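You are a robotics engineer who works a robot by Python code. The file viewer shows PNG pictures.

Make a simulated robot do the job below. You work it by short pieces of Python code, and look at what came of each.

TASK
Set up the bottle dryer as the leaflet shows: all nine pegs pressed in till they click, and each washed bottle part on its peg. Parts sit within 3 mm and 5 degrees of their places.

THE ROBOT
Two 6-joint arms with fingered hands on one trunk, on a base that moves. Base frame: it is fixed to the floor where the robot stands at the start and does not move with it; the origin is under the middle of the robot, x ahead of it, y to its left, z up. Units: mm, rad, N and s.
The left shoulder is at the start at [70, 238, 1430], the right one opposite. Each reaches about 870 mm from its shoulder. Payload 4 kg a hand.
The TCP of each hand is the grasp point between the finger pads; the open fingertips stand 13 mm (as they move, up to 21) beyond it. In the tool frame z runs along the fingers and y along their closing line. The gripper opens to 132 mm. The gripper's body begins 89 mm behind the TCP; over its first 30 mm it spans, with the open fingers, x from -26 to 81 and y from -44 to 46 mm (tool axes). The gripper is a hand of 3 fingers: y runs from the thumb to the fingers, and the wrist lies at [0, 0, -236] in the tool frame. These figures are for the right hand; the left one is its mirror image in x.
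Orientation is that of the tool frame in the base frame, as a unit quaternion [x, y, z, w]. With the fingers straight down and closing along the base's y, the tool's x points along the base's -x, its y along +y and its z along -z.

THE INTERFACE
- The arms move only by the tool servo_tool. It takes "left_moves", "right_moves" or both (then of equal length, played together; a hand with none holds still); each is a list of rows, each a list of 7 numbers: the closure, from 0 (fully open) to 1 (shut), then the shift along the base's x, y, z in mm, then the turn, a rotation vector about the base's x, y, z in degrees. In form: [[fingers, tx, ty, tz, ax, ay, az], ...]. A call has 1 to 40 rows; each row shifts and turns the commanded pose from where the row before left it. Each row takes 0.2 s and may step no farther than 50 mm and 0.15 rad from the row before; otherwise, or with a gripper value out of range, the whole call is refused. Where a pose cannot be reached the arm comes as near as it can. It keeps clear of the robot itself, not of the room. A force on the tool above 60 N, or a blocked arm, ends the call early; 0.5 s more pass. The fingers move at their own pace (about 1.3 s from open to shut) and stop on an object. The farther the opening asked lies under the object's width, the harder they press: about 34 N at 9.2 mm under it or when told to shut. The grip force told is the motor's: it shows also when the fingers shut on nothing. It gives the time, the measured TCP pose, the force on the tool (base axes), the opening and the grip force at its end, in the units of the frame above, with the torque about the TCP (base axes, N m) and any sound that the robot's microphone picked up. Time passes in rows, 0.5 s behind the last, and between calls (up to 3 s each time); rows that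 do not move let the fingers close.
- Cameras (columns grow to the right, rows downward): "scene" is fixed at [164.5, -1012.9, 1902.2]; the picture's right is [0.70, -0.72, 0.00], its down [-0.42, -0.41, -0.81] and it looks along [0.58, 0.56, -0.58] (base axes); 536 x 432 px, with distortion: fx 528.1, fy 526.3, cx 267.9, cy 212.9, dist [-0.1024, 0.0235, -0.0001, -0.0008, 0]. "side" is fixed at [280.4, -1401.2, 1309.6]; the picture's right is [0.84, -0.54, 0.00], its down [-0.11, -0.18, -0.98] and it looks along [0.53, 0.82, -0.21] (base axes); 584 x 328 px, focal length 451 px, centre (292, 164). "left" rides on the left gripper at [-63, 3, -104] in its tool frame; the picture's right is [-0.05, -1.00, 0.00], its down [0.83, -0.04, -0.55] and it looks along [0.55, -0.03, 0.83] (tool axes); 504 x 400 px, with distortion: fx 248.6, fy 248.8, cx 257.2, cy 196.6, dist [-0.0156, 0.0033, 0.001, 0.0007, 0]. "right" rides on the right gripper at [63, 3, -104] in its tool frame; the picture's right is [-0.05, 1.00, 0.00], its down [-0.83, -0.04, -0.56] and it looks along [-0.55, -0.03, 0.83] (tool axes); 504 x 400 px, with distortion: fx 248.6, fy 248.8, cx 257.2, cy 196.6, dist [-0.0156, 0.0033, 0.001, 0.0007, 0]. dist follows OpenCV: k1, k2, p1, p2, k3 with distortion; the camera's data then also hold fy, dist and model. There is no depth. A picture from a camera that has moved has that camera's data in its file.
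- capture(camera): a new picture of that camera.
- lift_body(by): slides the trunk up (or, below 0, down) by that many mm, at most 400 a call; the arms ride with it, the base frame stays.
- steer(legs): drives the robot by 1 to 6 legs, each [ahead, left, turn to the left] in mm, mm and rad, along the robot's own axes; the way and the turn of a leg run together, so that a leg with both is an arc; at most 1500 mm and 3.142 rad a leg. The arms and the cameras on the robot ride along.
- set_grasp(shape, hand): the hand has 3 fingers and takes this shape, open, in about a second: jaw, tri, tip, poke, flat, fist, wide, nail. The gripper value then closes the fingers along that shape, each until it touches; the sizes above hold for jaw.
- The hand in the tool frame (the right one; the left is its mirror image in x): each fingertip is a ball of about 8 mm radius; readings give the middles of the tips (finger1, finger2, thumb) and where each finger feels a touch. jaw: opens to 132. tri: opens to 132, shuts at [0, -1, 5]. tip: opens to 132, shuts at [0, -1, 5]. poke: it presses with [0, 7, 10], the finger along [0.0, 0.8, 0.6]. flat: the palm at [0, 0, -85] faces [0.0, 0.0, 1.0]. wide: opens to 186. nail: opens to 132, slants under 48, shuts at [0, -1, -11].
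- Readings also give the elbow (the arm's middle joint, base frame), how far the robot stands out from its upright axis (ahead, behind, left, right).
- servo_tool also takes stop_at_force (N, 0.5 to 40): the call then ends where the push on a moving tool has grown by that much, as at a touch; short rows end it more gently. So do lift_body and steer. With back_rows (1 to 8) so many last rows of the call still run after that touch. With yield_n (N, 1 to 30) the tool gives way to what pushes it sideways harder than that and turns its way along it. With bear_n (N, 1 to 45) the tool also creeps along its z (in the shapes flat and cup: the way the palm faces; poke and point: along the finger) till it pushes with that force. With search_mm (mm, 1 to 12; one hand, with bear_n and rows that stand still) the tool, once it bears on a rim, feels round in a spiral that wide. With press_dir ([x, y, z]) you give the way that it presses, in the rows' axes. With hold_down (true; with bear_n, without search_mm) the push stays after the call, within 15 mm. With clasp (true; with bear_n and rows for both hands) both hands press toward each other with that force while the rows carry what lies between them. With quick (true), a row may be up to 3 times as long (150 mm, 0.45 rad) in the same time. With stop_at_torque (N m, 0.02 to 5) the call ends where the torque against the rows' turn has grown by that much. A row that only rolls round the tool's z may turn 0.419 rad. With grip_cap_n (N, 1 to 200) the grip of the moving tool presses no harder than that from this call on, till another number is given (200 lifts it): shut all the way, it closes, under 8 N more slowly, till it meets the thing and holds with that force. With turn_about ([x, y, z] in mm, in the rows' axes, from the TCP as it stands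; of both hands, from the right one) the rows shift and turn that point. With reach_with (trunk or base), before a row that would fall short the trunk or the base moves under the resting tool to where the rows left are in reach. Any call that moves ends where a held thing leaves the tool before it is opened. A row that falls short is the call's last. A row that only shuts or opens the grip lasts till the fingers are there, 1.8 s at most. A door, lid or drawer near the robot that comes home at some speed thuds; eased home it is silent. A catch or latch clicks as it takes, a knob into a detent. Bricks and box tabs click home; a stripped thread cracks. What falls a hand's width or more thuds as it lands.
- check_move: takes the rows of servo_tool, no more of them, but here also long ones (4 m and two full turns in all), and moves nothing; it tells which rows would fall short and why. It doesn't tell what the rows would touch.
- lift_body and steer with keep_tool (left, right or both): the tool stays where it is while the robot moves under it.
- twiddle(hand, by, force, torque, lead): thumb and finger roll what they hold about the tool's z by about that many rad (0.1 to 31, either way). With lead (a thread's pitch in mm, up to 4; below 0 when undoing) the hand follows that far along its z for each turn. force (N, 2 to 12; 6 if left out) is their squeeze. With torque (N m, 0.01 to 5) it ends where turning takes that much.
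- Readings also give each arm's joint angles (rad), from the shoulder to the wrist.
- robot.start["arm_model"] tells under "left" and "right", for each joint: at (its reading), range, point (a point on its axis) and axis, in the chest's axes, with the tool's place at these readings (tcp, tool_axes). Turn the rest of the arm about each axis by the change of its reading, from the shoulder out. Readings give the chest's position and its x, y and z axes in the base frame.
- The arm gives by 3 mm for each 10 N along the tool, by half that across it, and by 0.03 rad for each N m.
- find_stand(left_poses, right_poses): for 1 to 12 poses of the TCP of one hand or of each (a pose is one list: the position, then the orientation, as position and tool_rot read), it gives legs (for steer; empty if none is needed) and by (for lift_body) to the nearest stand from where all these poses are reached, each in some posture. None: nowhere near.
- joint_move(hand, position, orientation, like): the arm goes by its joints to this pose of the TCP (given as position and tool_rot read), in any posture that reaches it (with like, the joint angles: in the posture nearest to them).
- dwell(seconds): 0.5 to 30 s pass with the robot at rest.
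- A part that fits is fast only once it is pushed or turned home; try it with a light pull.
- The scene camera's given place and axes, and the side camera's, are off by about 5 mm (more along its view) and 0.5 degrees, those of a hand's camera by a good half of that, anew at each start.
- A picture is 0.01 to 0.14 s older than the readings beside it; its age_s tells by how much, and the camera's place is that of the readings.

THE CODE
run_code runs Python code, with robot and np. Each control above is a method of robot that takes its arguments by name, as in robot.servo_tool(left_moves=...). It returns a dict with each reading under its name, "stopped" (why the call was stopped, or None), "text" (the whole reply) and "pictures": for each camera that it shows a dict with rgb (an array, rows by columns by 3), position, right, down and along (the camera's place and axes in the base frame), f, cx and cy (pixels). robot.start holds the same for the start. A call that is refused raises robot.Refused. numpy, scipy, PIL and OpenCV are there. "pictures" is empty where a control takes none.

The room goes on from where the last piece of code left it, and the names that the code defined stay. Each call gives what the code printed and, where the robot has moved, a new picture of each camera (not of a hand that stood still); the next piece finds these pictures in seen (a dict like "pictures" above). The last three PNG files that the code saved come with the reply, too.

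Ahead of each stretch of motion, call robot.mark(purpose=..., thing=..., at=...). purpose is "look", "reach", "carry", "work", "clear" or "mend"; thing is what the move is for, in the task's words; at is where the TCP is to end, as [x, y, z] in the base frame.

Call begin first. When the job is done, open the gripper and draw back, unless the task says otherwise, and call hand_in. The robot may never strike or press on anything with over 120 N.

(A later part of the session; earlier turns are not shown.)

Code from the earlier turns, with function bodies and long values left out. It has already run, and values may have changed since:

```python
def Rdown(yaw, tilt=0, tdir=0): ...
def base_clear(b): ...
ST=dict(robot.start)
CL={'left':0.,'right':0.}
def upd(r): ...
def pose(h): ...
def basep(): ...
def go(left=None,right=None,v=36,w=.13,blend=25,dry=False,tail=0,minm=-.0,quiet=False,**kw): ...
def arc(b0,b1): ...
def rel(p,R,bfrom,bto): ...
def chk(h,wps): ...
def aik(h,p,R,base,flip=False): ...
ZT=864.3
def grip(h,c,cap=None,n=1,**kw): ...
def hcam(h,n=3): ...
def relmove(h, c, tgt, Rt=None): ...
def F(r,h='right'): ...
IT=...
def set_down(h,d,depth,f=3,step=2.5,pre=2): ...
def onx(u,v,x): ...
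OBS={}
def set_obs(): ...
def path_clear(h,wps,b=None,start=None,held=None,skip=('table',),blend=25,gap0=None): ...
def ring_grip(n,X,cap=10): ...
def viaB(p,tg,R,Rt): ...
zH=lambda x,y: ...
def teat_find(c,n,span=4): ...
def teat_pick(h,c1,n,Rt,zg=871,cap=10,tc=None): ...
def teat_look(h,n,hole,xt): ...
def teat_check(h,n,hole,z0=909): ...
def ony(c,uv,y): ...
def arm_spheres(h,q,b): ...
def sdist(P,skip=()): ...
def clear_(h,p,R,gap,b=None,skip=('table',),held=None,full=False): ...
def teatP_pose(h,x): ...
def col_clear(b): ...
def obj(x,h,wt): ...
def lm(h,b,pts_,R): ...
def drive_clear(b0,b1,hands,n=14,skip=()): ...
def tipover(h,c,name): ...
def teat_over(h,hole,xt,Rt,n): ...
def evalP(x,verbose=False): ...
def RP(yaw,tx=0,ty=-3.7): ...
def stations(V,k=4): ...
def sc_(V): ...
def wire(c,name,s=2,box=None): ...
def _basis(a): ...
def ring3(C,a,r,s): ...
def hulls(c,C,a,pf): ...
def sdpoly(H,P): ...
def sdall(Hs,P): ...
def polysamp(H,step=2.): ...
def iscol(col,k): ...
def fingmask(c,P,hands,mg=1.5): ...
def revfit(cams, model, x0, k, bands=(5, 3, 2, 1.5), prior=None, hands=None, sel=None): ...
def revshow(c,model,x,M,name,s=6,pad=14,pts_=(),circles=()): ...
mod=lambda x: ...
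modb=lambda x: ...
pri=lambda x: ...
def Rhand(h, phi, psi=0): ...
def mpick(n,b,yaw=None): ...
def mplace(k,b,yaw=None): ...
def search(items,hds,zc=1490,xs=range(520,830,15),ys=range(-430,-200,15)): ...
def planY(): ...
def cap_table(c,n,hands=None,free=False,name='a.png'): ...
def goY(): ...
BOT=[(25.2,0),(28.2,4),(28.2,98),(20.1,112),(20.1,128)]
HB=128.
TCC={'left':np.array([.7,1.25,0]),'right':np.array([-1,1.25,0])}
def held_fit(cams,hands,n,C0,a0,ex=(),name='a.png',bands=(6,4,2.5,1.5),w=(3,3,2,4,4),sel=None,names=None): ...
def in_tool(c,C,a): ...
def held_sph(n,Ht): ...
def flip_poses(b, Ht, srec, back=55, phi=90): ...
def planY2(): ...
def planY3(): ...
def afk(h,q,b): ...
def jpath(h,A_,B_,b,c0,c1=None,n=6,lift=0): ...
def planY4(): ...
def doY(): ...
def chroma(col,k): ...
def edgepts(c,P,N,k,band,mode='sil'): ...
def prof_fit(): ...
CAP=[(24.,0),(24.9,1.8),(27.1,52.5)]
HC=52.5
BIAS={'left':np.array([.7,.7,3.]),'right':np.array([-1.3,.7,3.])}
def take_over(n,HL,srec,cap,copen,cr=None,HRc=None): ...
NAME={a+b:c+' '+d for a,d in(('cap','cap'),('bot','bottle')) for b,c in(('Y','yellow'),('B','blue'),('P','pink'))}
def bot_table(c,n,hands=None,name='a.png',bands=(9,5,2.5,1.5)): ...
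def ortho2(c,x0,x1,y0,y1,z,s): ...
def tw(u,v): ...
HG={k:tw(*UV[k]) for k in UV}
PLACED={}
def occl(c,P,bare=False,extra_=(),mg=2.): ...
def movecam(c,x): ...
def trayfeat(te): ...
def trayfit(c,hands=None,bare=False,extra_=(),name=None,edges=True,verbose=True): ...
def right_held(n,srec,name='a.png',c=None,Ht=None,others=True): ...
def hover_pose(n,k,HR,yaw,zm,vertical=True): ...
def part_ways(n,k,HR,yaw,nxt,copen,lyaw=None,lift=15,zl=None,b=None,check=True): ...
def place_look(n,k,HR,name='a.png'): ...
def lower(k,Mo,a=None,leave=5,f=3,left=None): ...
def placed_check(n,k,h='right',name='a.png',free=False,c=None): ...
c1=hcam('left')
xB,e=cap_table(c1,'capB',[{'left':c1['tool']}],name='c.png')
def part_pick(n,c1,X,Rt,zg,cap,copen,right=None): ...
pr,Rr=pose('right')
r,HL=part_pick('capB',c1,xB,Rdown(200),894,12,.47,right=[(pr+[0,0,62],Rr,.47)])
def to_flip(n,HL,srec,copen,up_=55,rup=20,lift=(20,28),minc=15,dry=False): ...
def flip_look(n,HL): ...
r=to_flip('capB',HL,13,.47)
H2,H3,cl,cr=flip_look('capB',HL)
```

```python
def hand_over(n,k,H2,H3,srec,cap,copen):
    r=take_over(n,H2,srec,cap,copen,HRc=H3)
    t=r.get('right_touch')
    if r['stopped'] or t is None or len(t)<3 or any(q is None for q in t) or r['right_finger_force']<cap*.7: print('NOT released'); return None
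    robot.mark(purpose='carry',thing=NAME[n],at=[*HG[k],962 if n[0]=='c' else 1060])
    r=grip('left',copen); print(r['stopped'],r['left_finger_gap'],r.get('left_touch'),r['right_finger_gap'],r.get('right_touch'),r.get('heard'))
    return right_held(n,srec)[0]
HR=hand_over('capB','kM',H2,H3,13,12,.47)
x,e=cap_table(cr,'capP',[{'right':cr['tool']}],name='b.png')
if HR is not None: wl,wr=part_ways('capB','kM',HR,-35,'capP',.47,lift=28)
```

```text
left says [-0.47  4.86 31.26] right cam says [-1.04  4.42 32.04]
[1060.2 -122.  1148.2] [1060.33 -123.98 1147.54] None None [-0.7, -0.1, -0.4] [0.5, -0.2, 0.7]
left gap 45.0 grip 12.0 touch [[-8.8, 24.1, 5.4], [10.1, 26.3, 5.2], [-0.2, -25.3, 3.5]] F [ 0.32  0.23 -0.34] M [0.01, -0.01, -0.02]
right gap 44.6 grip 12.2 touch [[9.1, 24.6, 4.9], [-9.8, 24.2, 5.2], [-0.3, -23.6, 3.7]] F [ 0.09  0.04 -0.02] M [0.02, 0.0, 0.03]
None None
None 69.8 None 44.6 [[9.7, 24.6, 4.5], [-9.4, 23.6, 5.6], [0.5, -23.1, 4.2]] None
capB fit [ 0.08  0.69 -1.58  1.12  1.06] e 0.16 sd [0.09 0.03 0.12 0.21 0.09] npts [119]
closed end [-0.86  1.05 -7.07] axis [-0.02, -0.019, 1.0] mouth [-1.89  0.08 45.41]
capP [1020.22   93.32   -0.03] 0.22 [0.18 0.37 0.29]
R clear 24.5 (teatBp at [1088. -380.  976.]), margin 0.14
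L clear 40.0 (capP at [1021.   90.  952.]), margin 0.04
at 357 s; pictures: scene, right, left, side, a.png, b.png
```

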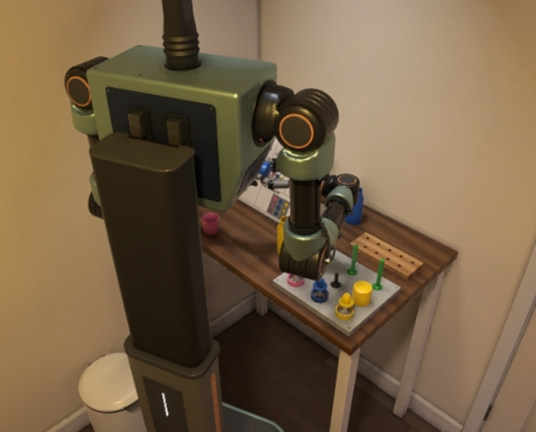

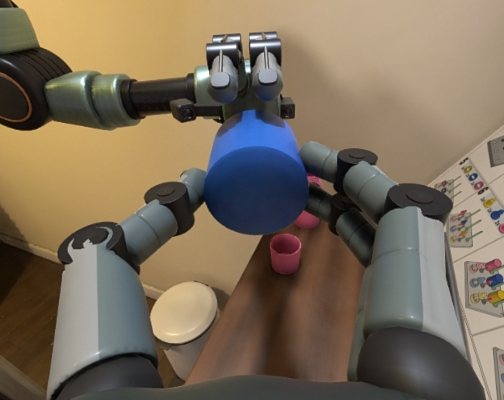

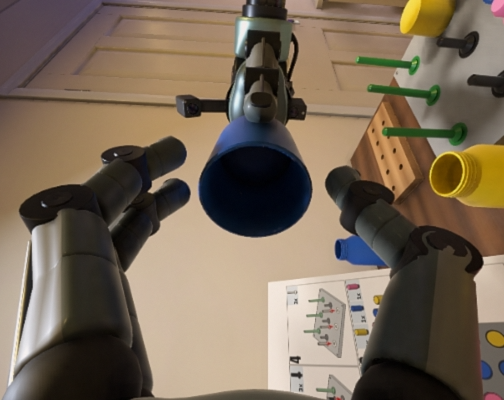

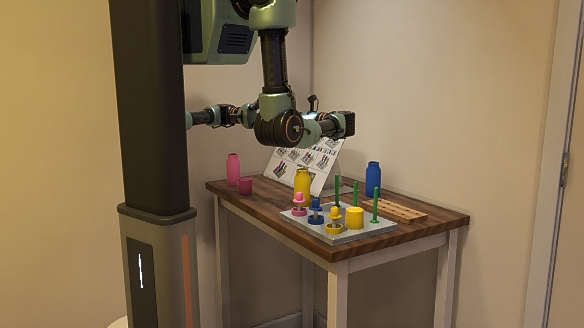

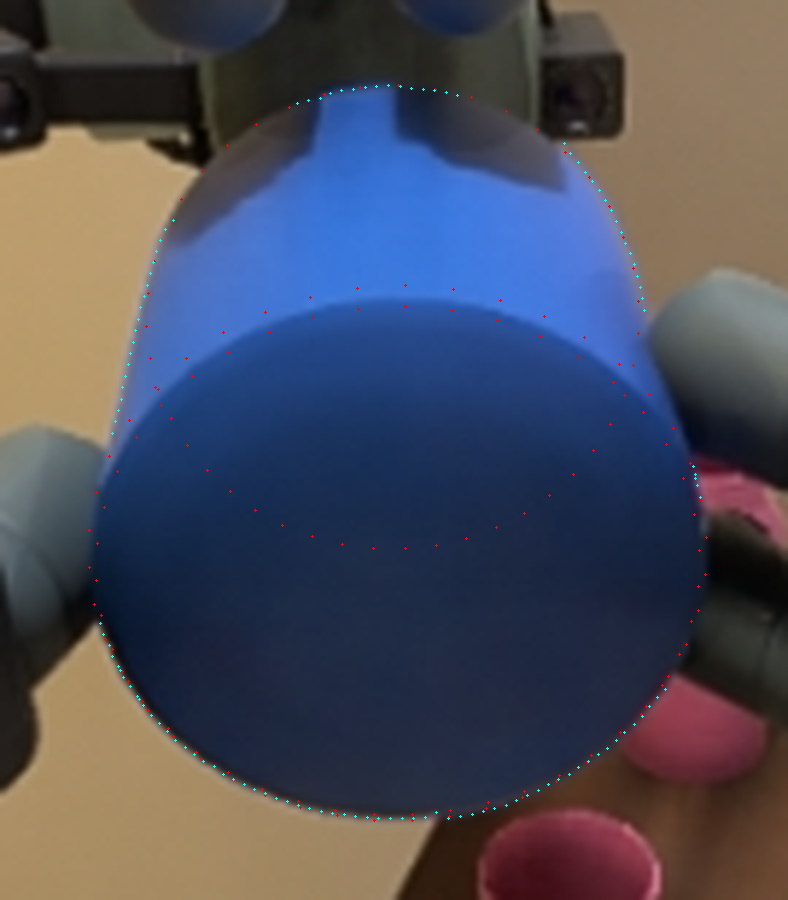

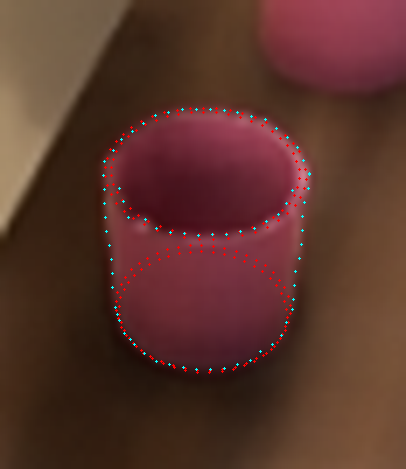

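```python
IT['capP']=(1020.6,91.5); OBS['capP']=(*IT['capP'],27.5,901)
wl,wr=part_ways('capB','kM',HR,-35,'capP',.47,lift=28)
args=go(left=wl,right=wr,v=40,w=.14,blend=30,dry=True)
print(chk('left',[(w[0],w[1]) for w in wl]+[((*IT['capP'],894),wl[-1][1])]), aik('left',np.array([*IT['capP'],894.]),wl[-1][1],basep())[:2])
print(chk('left',[(w[0],w[1]) for w in wl]+[((IT['capP'][0]+2,IT['capP'][1]-6,894),wl[-1][1])]))
print(chk('right',[(w[0],w[1]) for w in wr]+[(wr[-1][0]-[0,0,50],wr[-1][1])]))
```

```text
R clear 24.5 (teatBp at [1088. -380.  976.]), margin 0.14
L clear 40.0 (capP at [1021.   92.  952.]), margin 0.04
left rows 16 min margin 0.057 at 14 q end [ 0.07 -0.09  0.    1.64 -0.1  -1.71 -1.58] elbow [ 725.  -20. 1174.]
right rows 16 min margin 0.139 at 13 q end [-0.25  0.12  0.    1.99  0.15 -1.73 -0.54] elbow [ 799. -510. 1174.]
every row is in reach
left fingertips at the last pose, as now bent (base frame): [[1025.0, 45.0, 947.0], [1047.0, 53.0, 947.0], [1005.0, 130.0, 948.0]]
right fingertips at the last pose, as now bent (base frame): [[1096.0, -349.0, 956.0], [1116.0, -363.0, 956.0], [1072.0, -405.0, 956.0]]
every row is in reach
left fingertips at the last pose, as n (array([ 0.08, -0.08,  0.  ,  1.44, -0.08, -1.53, -1.56]), 0.08008516267431202)
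every row is in reach
left fingertips at the last pose, as n
every row is in reach
right fingertips at the last pose, as
at 357 s; pictures: scene, side
```

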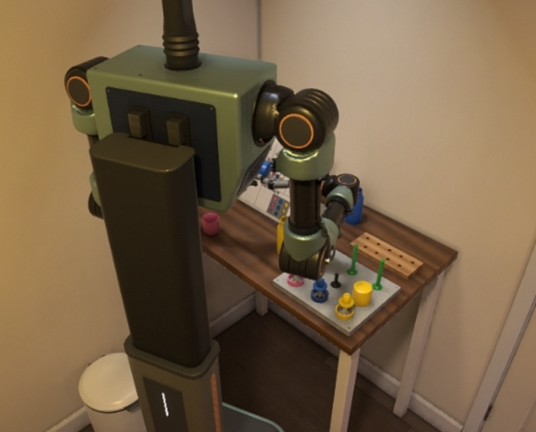

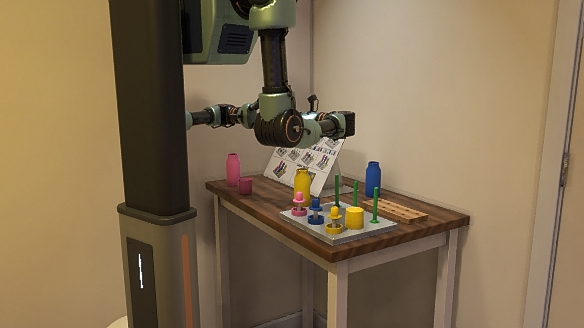

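```python
r=go(left=wl,right=wr,v=40,w=.14,blend=30,quiet=True); print(r['stopped'],r.get('right_touch'),r.get('heard'),pose('left')[0],pose('right')[0])
HR,Mo,a,cc=place_look('capB','kM',HR)
```

```text
None [[9.0, 24.3, 5.7], [-9.8, 24.2, 5.1], [0.3, -23.4, 3.6]] None [1021.4   90.6  951.7] [1089.7 -382.   959. ]
capB fit [-0.05  0.03  0.25 -0.01 -0.19] e 0.24 sd [0.07 0.11 0.17 0.15 0.25] npts [143]
tray lock [ 0.28 -0.16  0.12  0.59 -0.67  0.31] med 0.08 px {'e0': (28, -0.0), 'e1': (32, 0.0), 'e2': (26, 0.0), 'e3': (27, -0.1), 'gL': (31, -0.0), 'gR': (17, 0.0), 'kL': (30, 0.0), 'kM': (8, 0.0)}
in tool [-0.75  1.01 -6.82] [-0.022, -0.017, 1.0] | mouth off peg [ 2.89 -1.27] height 49.5 tilt [0.4 0.4]
at 361 s; pictures: scene, right, left, side, a.png, b.png
```

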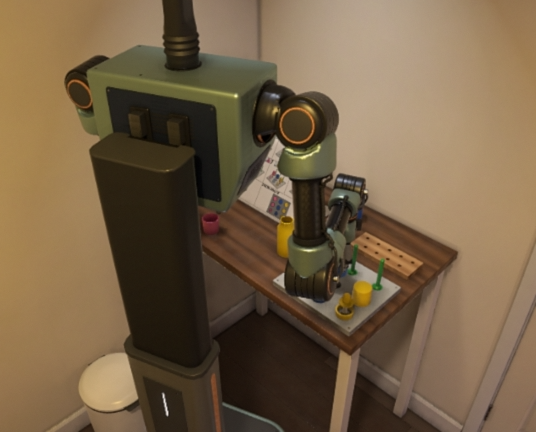

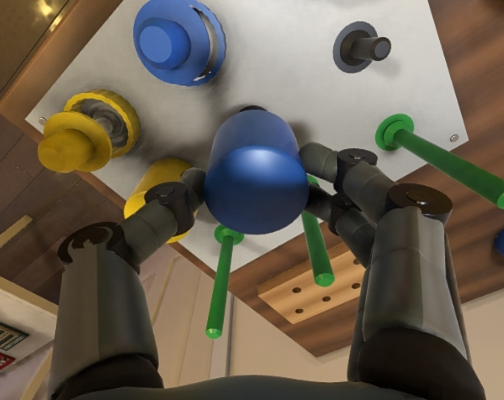

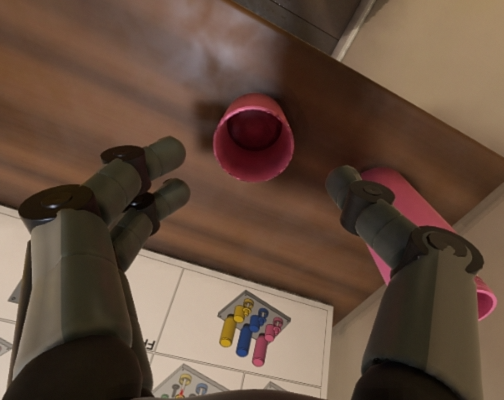

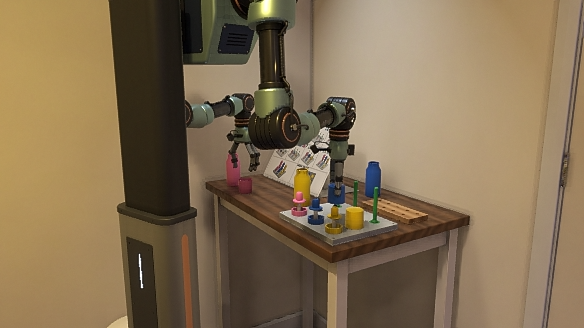

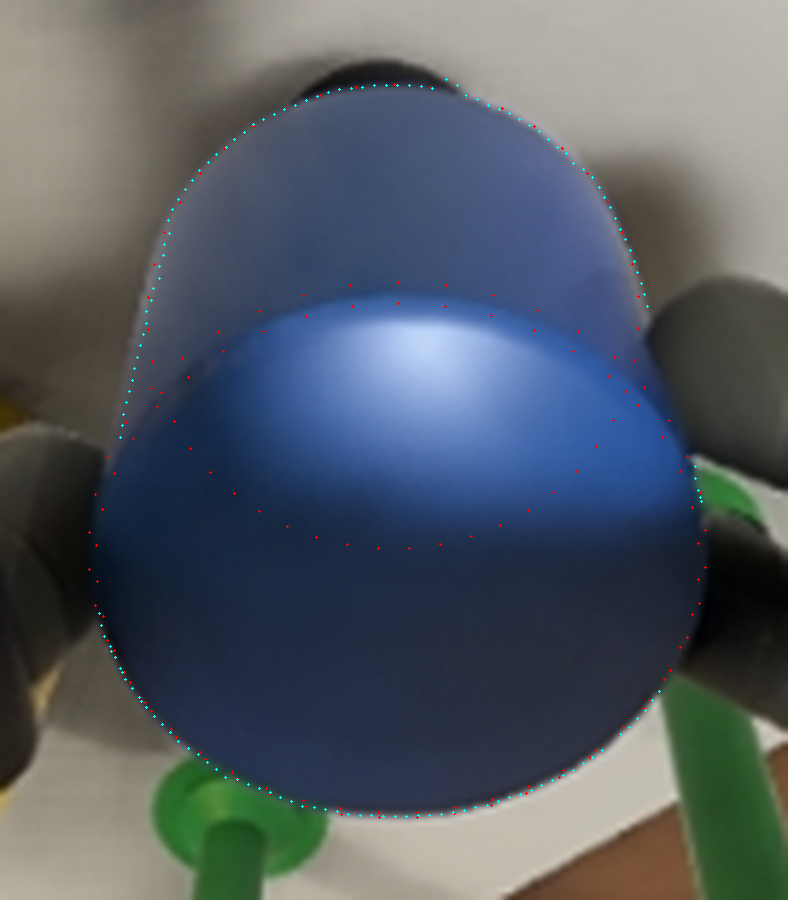

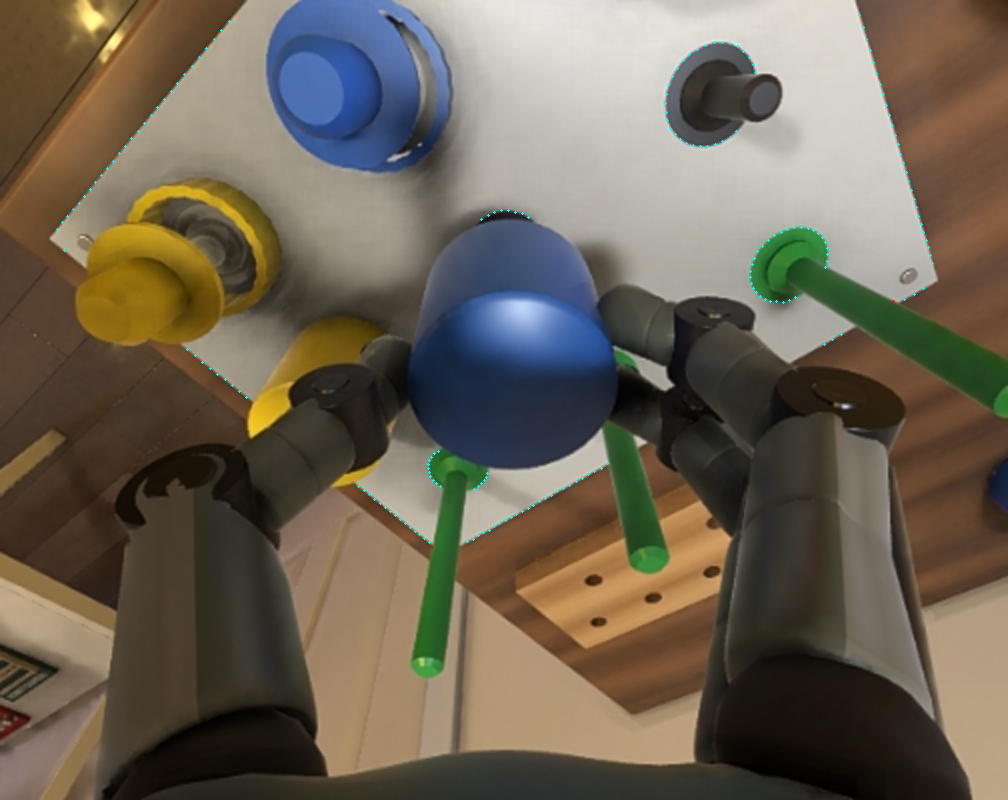

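```python
def put(n,k,HR,Mo):
    r=lower(k,Mo)
    if r['stopped']: return HR,None
    HR,Mo,a,cc=place_look(n,k,HR)
    if np.linalg.norm(Mo[:2]-HG[k])>2.5 or not 1.5<Mo[2]-ZT<10: return HR,Mo
    r=set_down('right',HG[k]-Mo[:2],14,f=2,step=1.5,pre=1.5)
    HR,Mo,a,cc=place_look(n,k,HR); return HR,Mo
HR,Mo=put('capB','kM',HR,Mo)
```

```text
[1085.9 -378.6  915.2] None [0.5, -0.1, 0.0] None
capB fit [-0.09  0.17 -0.22  0.33 -0.25] e 0.13 sd [0.09 0.11 0.19 0.19 0.22] npts [130]
tray lock [ 0.25 -0.14  0.15 -0.25 -0.89  0.07] med 0.09 px {'e0': (21, -0.0), 'e1': (28, -0.1), 'e2': (17, -0.1), 'e3': (15, -0.1), 'gL': (23, -0.0), 'gM': (8, -0.0), 'gR': (30, -0.1), 'kL': (30, 0.0)}
in tool [-0.37  1.05 -7.03] [-0.029, -0.019, 0.999] | mouth off peg [-2.04  0.71] height 6.4 tilt [0.6 0.1]
down 5.6 [1089.  -379.6  909.6] F [0.2, -0.5, -0.2] [[9.6, 25.4, 4.7], [-10.4, 24.8, 5.1], [-0.2, -24.2, 3.7]] stopped in row 7 (right hand): None
capB fit [ 0.03 -0.13 -0.15  0.63 -0.55] e 0.1 sd [0.07 0.09 0.15 0.15 0.19] npts [134]
tray lock [ 0.2  -0.16  0.14 -0.28 -1.66 -0.32] med 0.10 px {'e0': (16, -0.0), 'e1': (27, -0.2), 'e2': (17, -0.1), 'e3': (4, -0.3), 'gL': (23, 0.0), 'gM': (10, -0.0), 'gR': (30, -0.1), 'kL': (30, 0.0)}
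in tool [-0.12  1.19 -7.16] [-0.043, -0.022, 0.999] | mouth off peg [ 0.99 -0.6 ] height -0.7 tilt [ 1.2 -0.6]
at 365 s; pictures: scene, right, side, a.png, b.png
```

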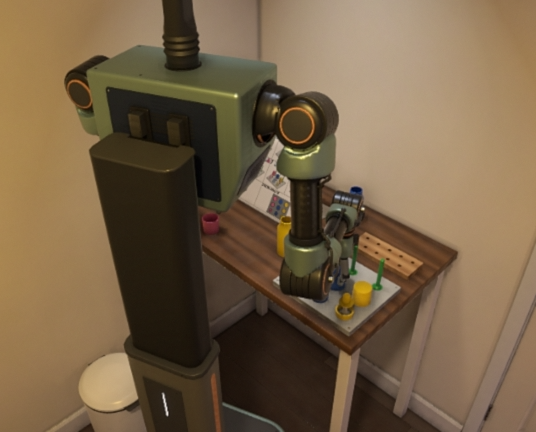

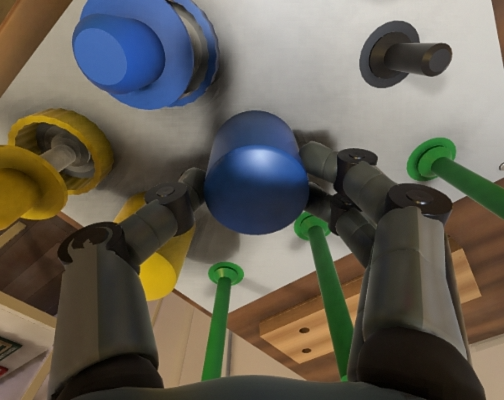

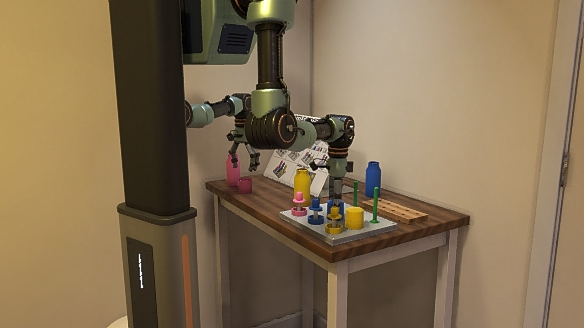

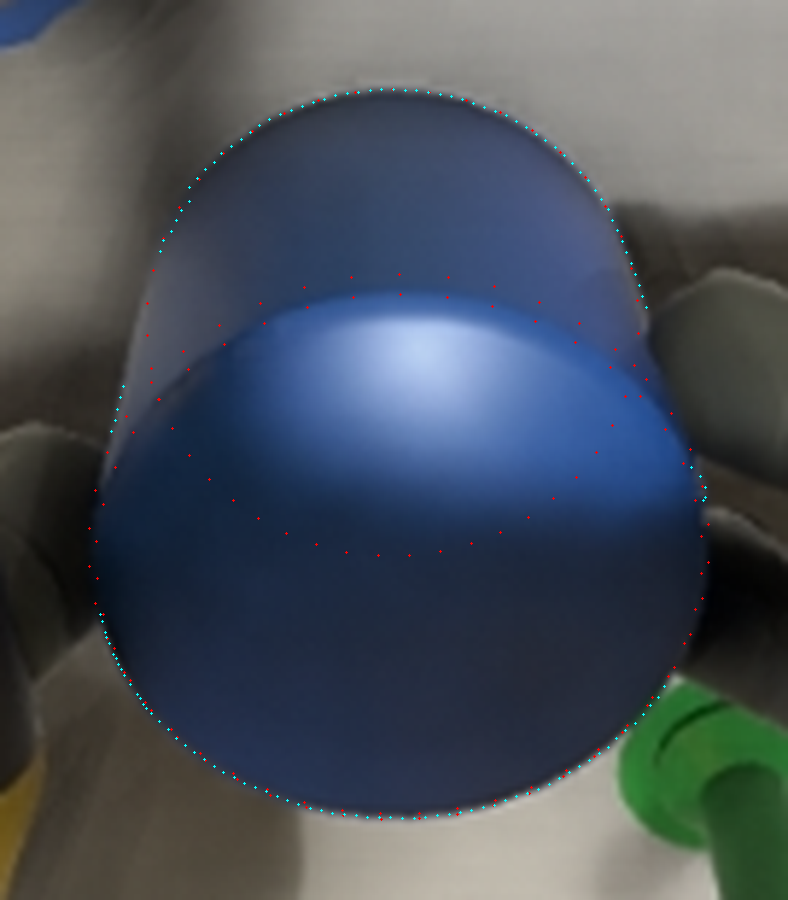

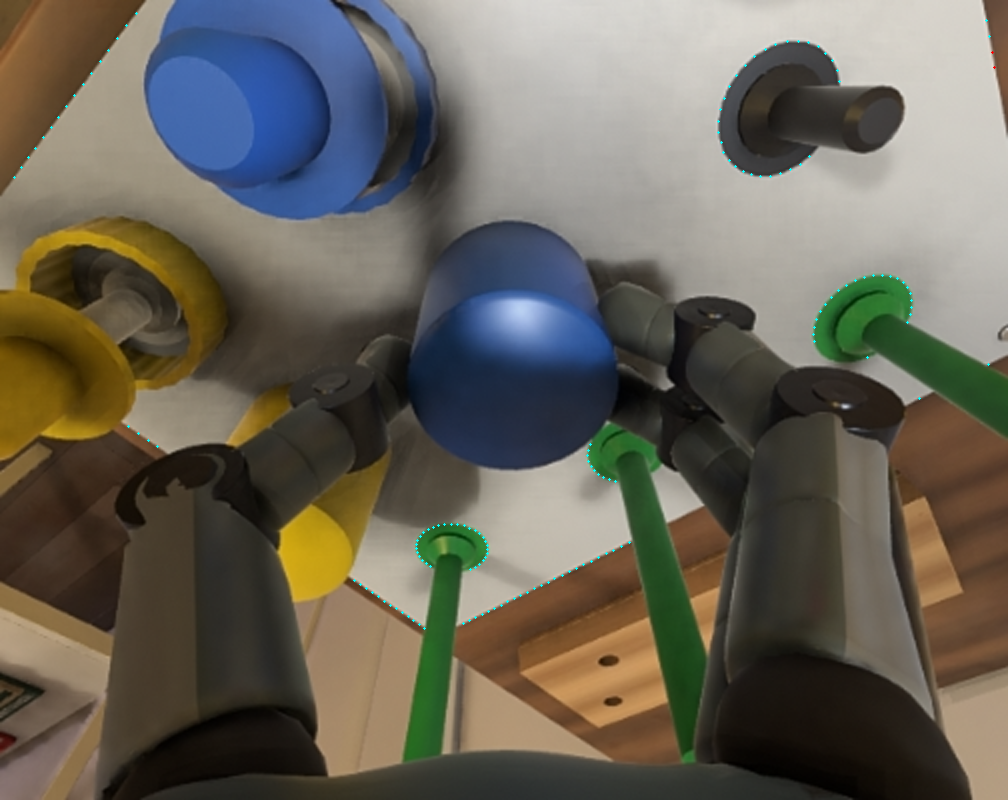

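```python
robot.mark(purpose='clear',thing='blue cap',at=[*HG['kM'],972])
r=grip('right',.47); print(r['right_finger_gap'],r.get('right_touch'),r.get('heard'))
x,cc=placed_check('capB','kM')
c1=hcam('left'); xP,e=cap_table(c1,'capP',[{'left':c1['tool']}],name='c.png')
b=basep()
for items,hds in ((['kL','botP','gL'],(24,28,32,36,40)),(['kL','botP'],(24,28,32,36,40))):
    print(items)
    for x_ in search(items,hds,xs=range(560,760,12),ys=range(-340,-240,10)): print('  ',x_)
```

```text
68.0 None None
tray lock [ 0.21 -0.18  0.15 -0.38 -1.72 -0.31] med 0.09 px {'e0': (15, -0.0), 'e1': (29, -0.1), 'e2': (16, -0.1), 'gL': (19, -0.0), 'gM': (14, -0.1), 'gR': (30, -0.1), 'kL': (30, 0.0)}
capB on kM off [ 0.92 -0.63] dz -1.42 e 0.24 [0.04 0.03 0.08]
capP [1023.72   89.46   -0.71] 0.32 [0.06 0.03 0.14]
['kL', 'botP', 'gL']
   (0.06, (752, -260, 40, 1490), [0.17, 0.06, 0.06], 50)
   (0.06, (740, -260, 40, 1490), [0.21, 0.06, 0.07], 42)
   (0.06, (716, -270, 40, 1490), [0.24, 0.08, 0.06], 35)
   (0.05, (728, -260, 40, 1490), [0.24, 0.05, 0.09], 35)
   (0.04, (728, -270, 40, 1490), [0.21, 0.08, 0.04], 42)
['kL', 'botP']
   (0.18, (668, -290, 36, 1490), [0.2, 0.18], 31)
   (0.17, (692, -310, 40, 1490), [0.17, 0.17], 51)
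   (0.17, (680, -290, 36, 1490), [0.17, 0.18], 38)
   (0.17, (668, -300, 36, 1490), [0.17, 0.21], 40)
   (0.16, (692, -280, 36, 1490), [0.18, 0.16], 37)
at 366 s; pictures: scene, right, side, b.png, a.png, c.png
```

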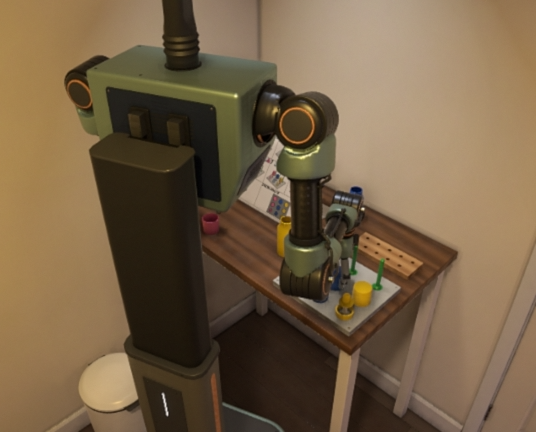

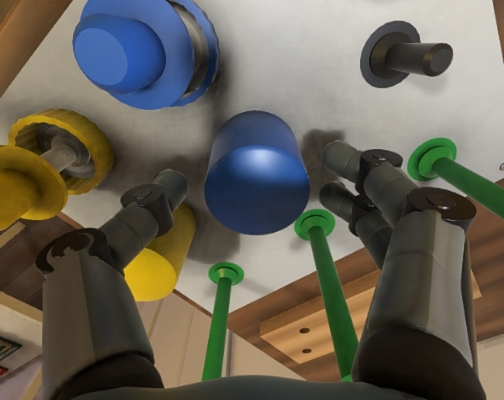

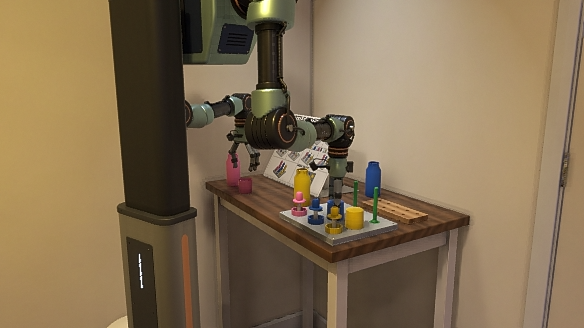

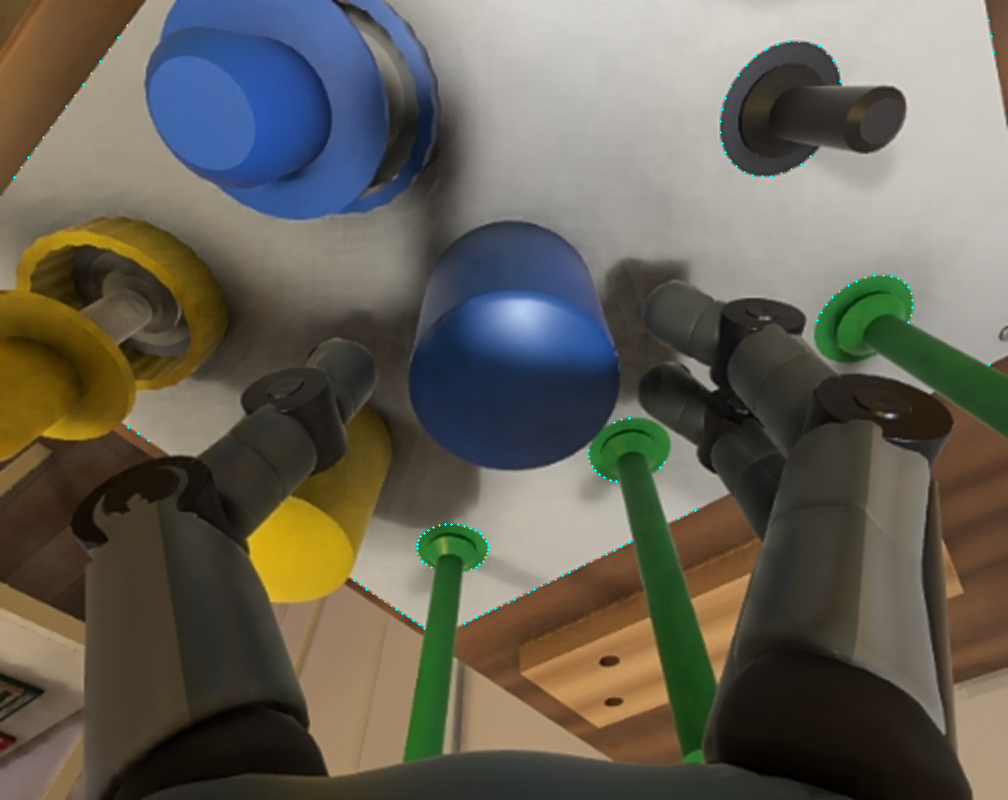

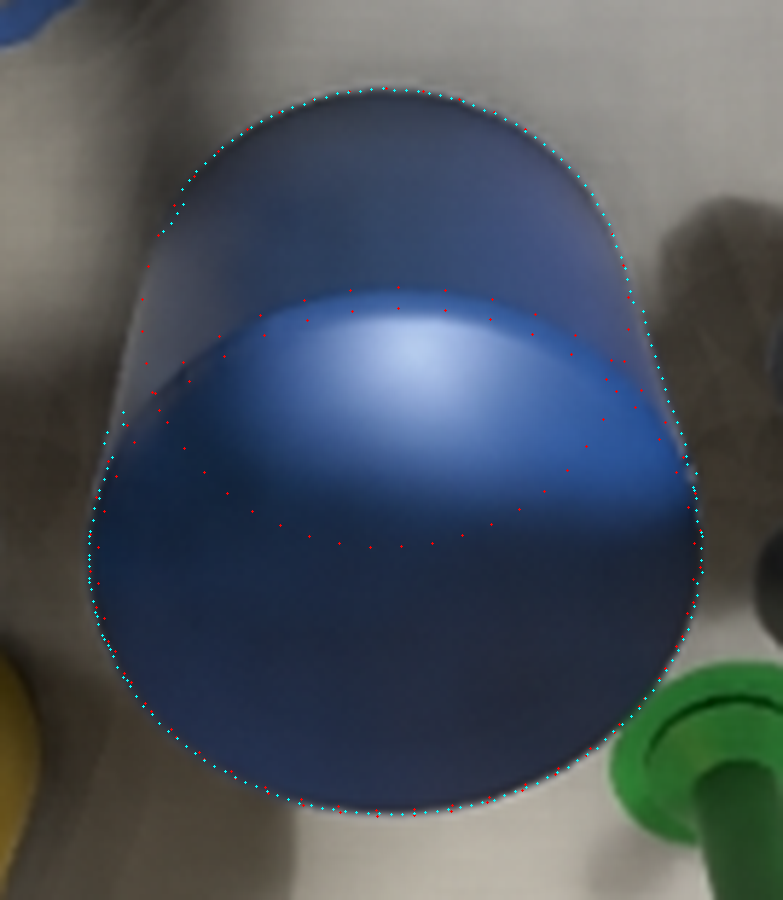

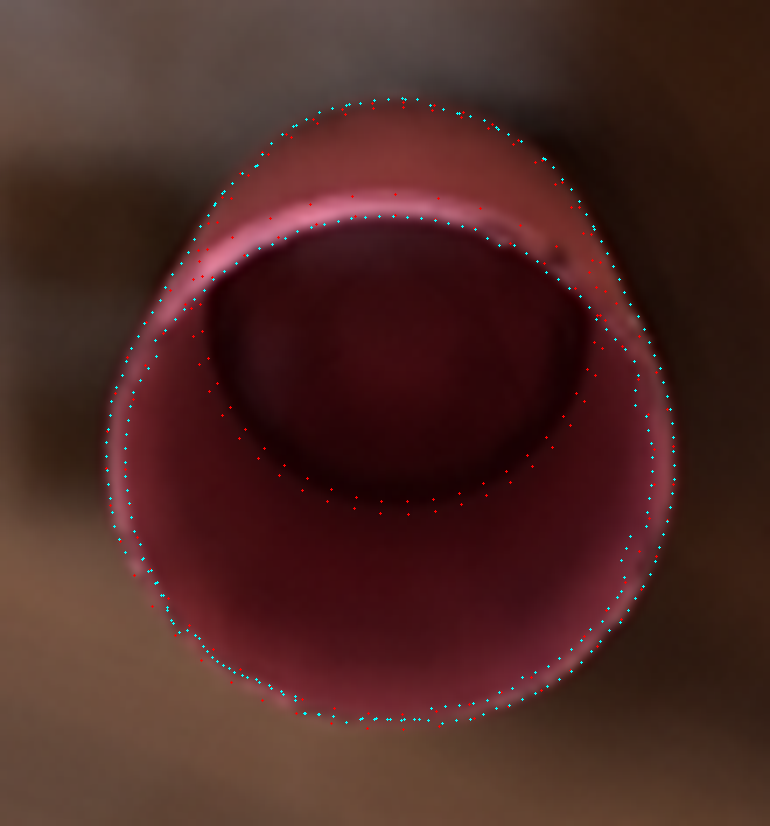

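```python
pr,Rr=pose('right')
r,HL=part_pick('capP',c1,xP,Rdown(200),894,12,.47,right=[(pr+[0,0,62],Rr,.47)])
def mg_bot(k,b,tilt,yaw=-60,srec=48):
    o=[]; Ht=(np.array([0,1,4.5-srec+3.]),np.array([0,0,1.]))
    for zm,t in ((982,tilt),(955,tilt*.6),(925,0),(864,0)):
        R=Rdown(yaw,t,b[2]); p=np.array([*HG[k],zm])-R@(Ht[0]+Ht[1]*HB); o.append(round(aik('right',p,R,b)[1],2))
    return o
for b in ((672,-298,36,1490),(690,-285,36,1490),(700,-282,37,1490),(715,-275,38,1490),(690,-300,39,1490),(720,-285,40,1490)):
    print(b,round(base_clear(b)),round(mplace('kL',b),2),round(mpick('botP',b),2),mg_bot('gL',b,0),mg_bot('gL',b,8))
```

```text
L clear 49.2 (botP at [1023.   90.  923.]), margin 0.06
[1022.3   89.5  895.5] F [0.1, 0.3, 0.1] None None
gap 46.0 grip 12.7 tips [[-11.7, 31.3, 5.3], [12.9, 32.1, 5.3], [0.3, -31.7, 3.5]] touch [[-8.5, 25.3, 4.2], [9.7, 26.2, 5.3], [-0.3, -24.6, 3.5]] F [-0.05  0.17  0.19] None None
capP fit [-0.22  0.37  1.85 -0.61 -0.37] e 0.33 sd [0.04 0.04 0.1  0.09 0.05] npts [151, 111]
in tool [ 0.79  1.19 46.53] [0.002, 0.008, -1.0]
(672, -298, 36, 1490) 40 0.17 0.2 [-0.06, 0.02, 0.11, 0.3] [0.09, 0.11, 0.11, 0.3]
(690, -285, 36, 1490) 40 0.17 0.17 [-0.06, 0.02, 0.11, 0.3] [0.11, 0.12, 0.11, 0.3]
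(700, -282, 37, 1490) 41 0.18 0.15 [-0.05, 0.03, 0.12, 0.31] [0.13, 0.13, 0.12, 0.31]
(715, -275, 38, 1490) 42 0.18 0.12 [-0.03, 0.05, 0.14, 0.32] [0.17, 0.16, 0.14, 0.32]
(690, -300, 39, 1490) 44 0.19 0.16 [-0.04, 0.04, 0.12, 0.31] [0.14, 0.14, 0.12, 0.31]
(720, -285, 40, 1490) 49 0.18 0.12 [-0.02, 0.06, 0.15, 0.32] [0.15, 0.18, 0.15, 0.32]
at 370 s; pictures: scene, right, left, side, a.png
```

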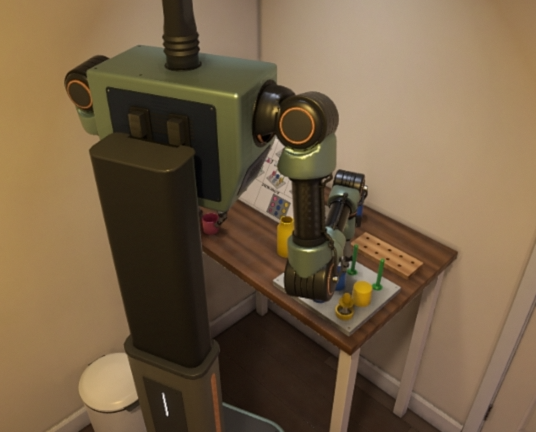

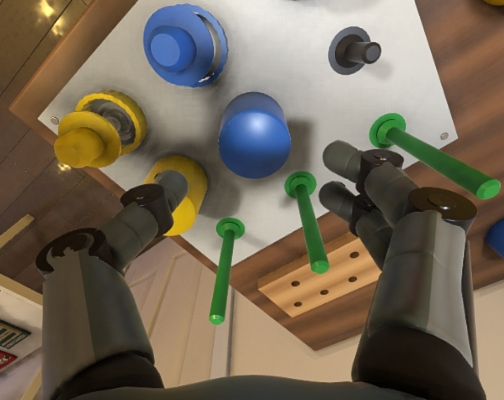

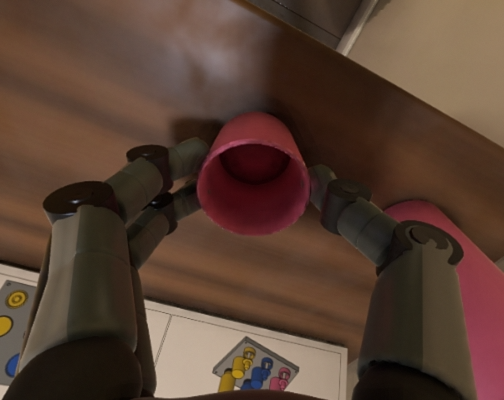

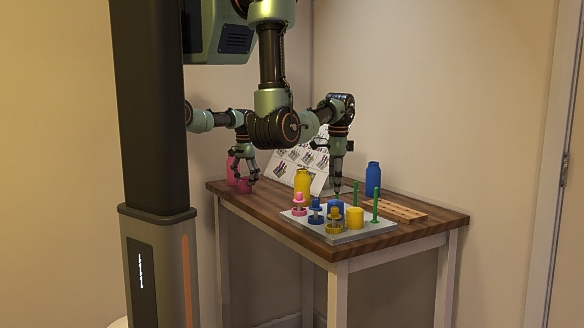

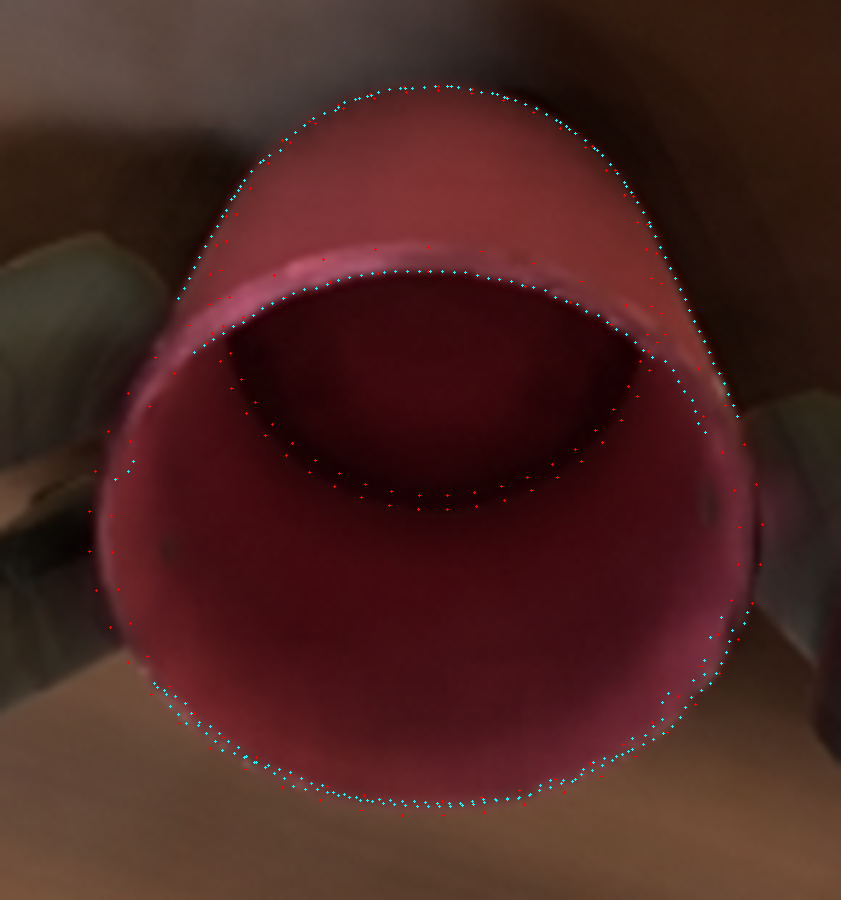

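```python
r=to_flip('capP',HL,13,.47)
def shift(bt,n=None,HL=None,via=None):
    b=basep(); bt=(*bt[:3],b[3]); hs=held_sph(n,HL) if n else None; H_={'left':(*pose('left'),ST['left_finger_gap'],hs),'right':(*pose('right'),ST['right_finger_gap'],None)}
    seq=[b]+([(*via,b[3])] if via else [])+[bt]
    for b0_,b1_ in zip(seq,seq[1:]):
        d=drive_clear(b0_,b1_,{h:(*rel(v[0],v[1],b,b0_),v[2],v[3]) for h,v in H_.items()}); print(d); assert min(k[0] for k in d)>20
    r=upd(robot.steer(legs=[arc(b0_,b1_) for b0_,b1_ in zip(seq,seq[1:])])); print(r['stopped'],np.round(basep(),1),r.get('left_touch'),r.get('heard')); return r
if not r['stopped']:
    r=shift((703,-284,37.3),'capP',HL)
    H2,H3,cl,cr=flip_look('capP',HL)
```

```text
L clear 52.8 (botP at [1022.   89.  896.]), margin 0.05 
R clear 37.9 (gM at [1088. -380.  971.]), margin 0.17
None 45.5 [[-8.4, 25.4, 5.2], [10.0, 26.2, 5.1], [0.2, -24.9, 3.8]] None
[(np.float64(41.24475349269869), 'base'), (226.93459362662884, 'col'), (140.4, 'left:botP'), (120.4, 'right:gM')]
None [ 702.6 -281.9   37.6 1489.1] [[-9.0, 25.3, 4.8], [10.0, 26.0, 5.5], [0.4, -24.8, 4.1]] None
capP fit [ 0.32 -0.1  -1.68  0.22 -0.14] e 0.08 sd [0.04 0.09 0.11 0.18 0.18] npts [105]
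left tool [ 0.82  0.96 48.21] [0.004, 0.004, -1.0]
capP fit [-0.63 -0.61  1.03 -0.49  0.77] e 0.11 sd [0.09 0.03 0.17 0.23 0.09] npts [125]
right tool: by left [-2.73  0.37 32.48] by right [-2.3   1.33 33.51] [0.016, -0.012, 1.0]
at 374 s; pictures: scene, right, left, side, a.png, b.png
```

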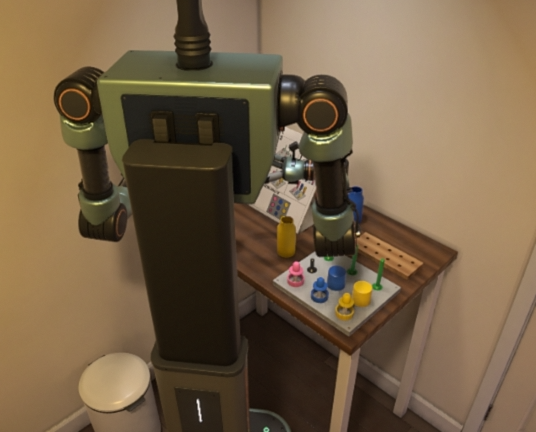

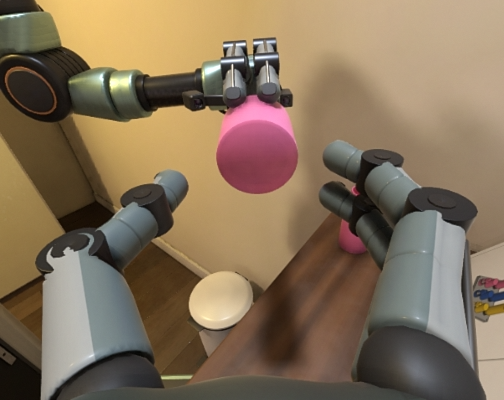

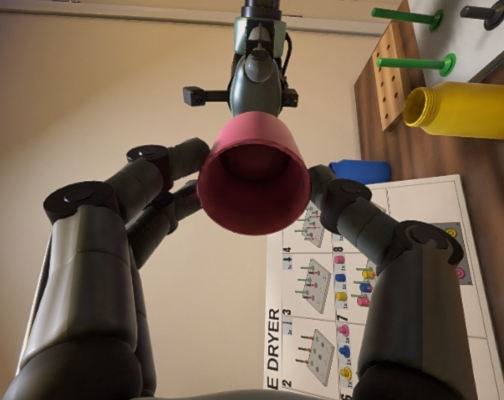

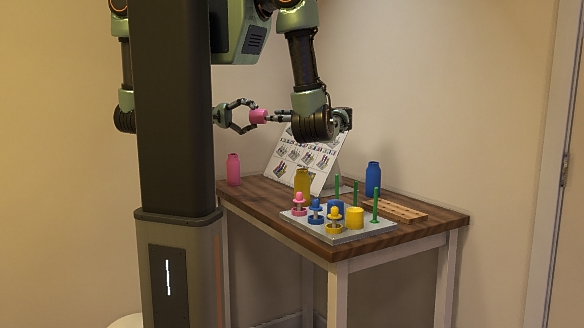

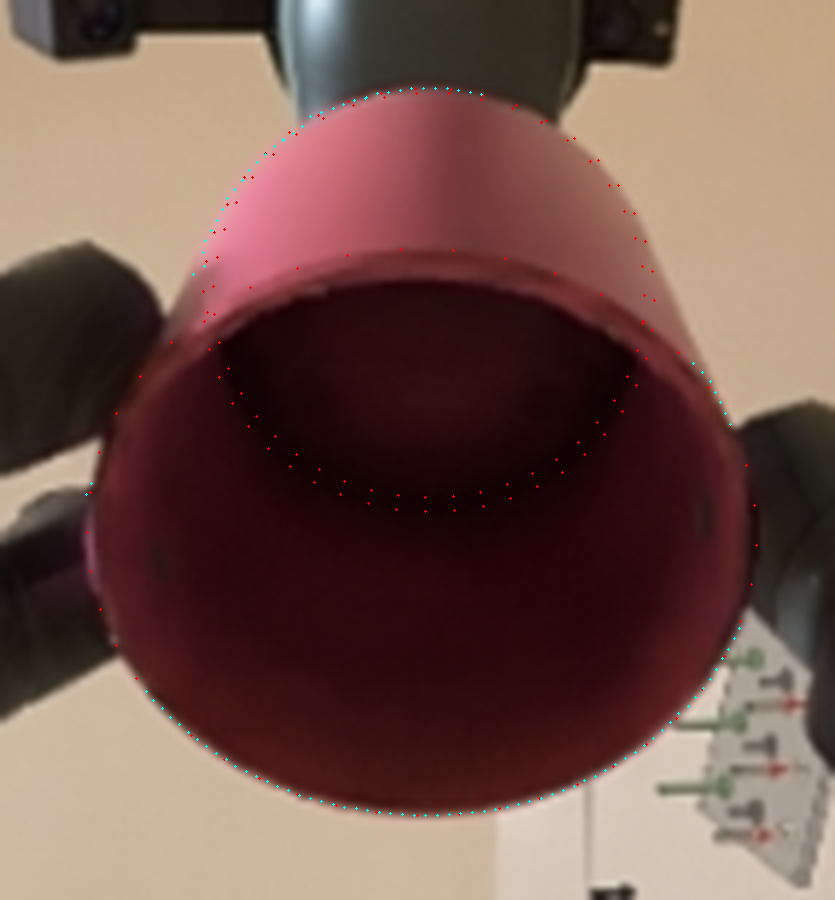

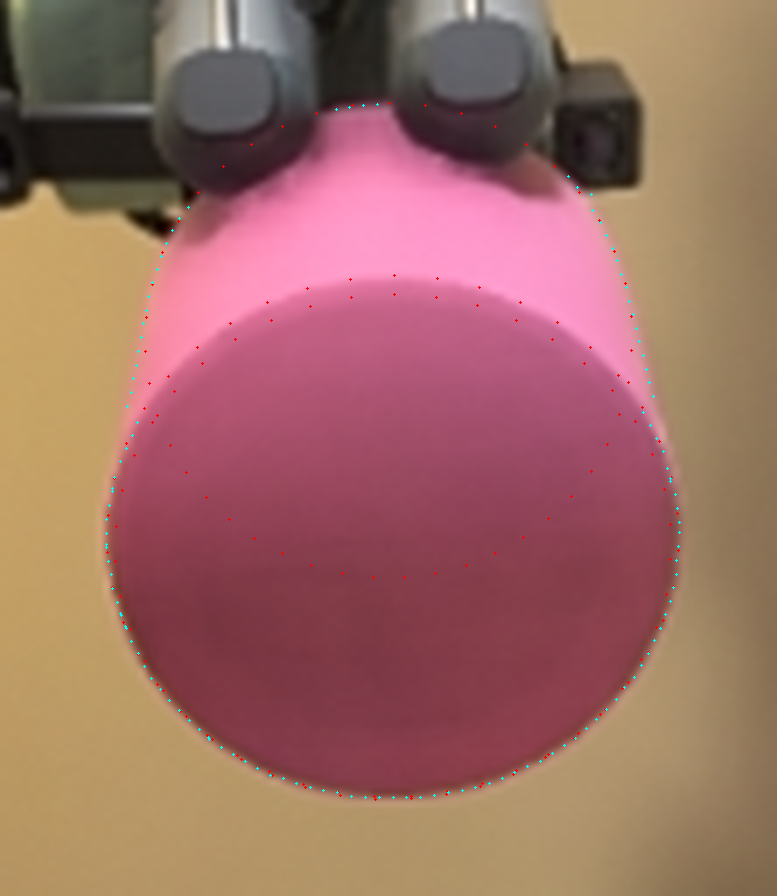

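```python
HR=hand_over('capP','kL',H2,H3,13,12,.47)
x,e=bot_table(c1,'botP',[{'left':c1['tool']}],'b.png')
if HR is not None:
    wl,wr=part_ways('capP','kL',HR,-35,'botP',.44,lift=28,zl=1018); args=go(left=wl,right=wr,v=40,w=.14,blend=30,dry=True)
```

```text
left says [-1.32 -1.05 28.88] right cam says [-1.    0.63 30.51]
[1026.1  -51.3 1148.6] [1027.47  -50.75 1148.65] None None [-0.1, 0.3, 0.8] [-0.4, -0.6, -0.3]
left gap 45.5 grip 12.2 touch [[-8.4, 24.1, 5.4], [10.0, 25.5, 5.5], [0.1, -24.4, 3.4]] F [-0.23 -0.06 -0.08] M [0.03, 0.03, -0.04]
right gap 43.3 grip 12.0 touch [[9.2, 25.8, 6.5], [-9.4, 25.4, 4.1], [0.0, -23.9, 3.6]] F [0.55 0.2  0.16] M [-0.01, -0.03, -0.04]
None None
None 69.2 None 43.2 [[9.3, 25.6, 6.1], [-8.8, 24.5, 4.8], [0.0, -24.4, 4.0]] None
capP fit [-0.48  0.21  0.47  1.3  -0.51] e 0.14 sd [0.09 0.03 0.13 0.21 0.1 ] npts [111]
closed end [-0.23  0.79 -5.02] axis [-0.023, 0.009, 1.0] mouth [-1.42  1.28 47.46]
botP [1038.3   223.97   -1.58] 0.16 [0.06 0.18 0.11]
R clear 20.4 (botY at [1057. -215. 1019.]), margin 0.12
L clear 23.6 (botP at [1042.  161. 1027.]), margin 0.12
left rows 15 min margin 0.135 at 13 q end [ 0.53 -0.09  0.    1.21 -0.08 -1.74 -1.54] elbow [ 778.   43. 1230.]
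right rows 15 min margin 0.124 at 12 q end [-0.35  0.05  0.    2.08  0.07 -1.74 -0.27] elbow [ 850. -491. 1179.]
every row is in reach
left fingertips at the last pose, as now bent (base frame): [[1052.0, 185.0, 1013.0], [1072.0, 199.0, 1013.0], [1009.0, 261.0, 1014.0]]
right fingertips at the last pose, as now bent (base frame): [[1099.0, -258.0, 957.0], [1118.0, -273.0, 957.0], [1074.0, -315.0, 959.0]]
at 379 s; pictures: scene, right, left, side, a.png, b.png
```

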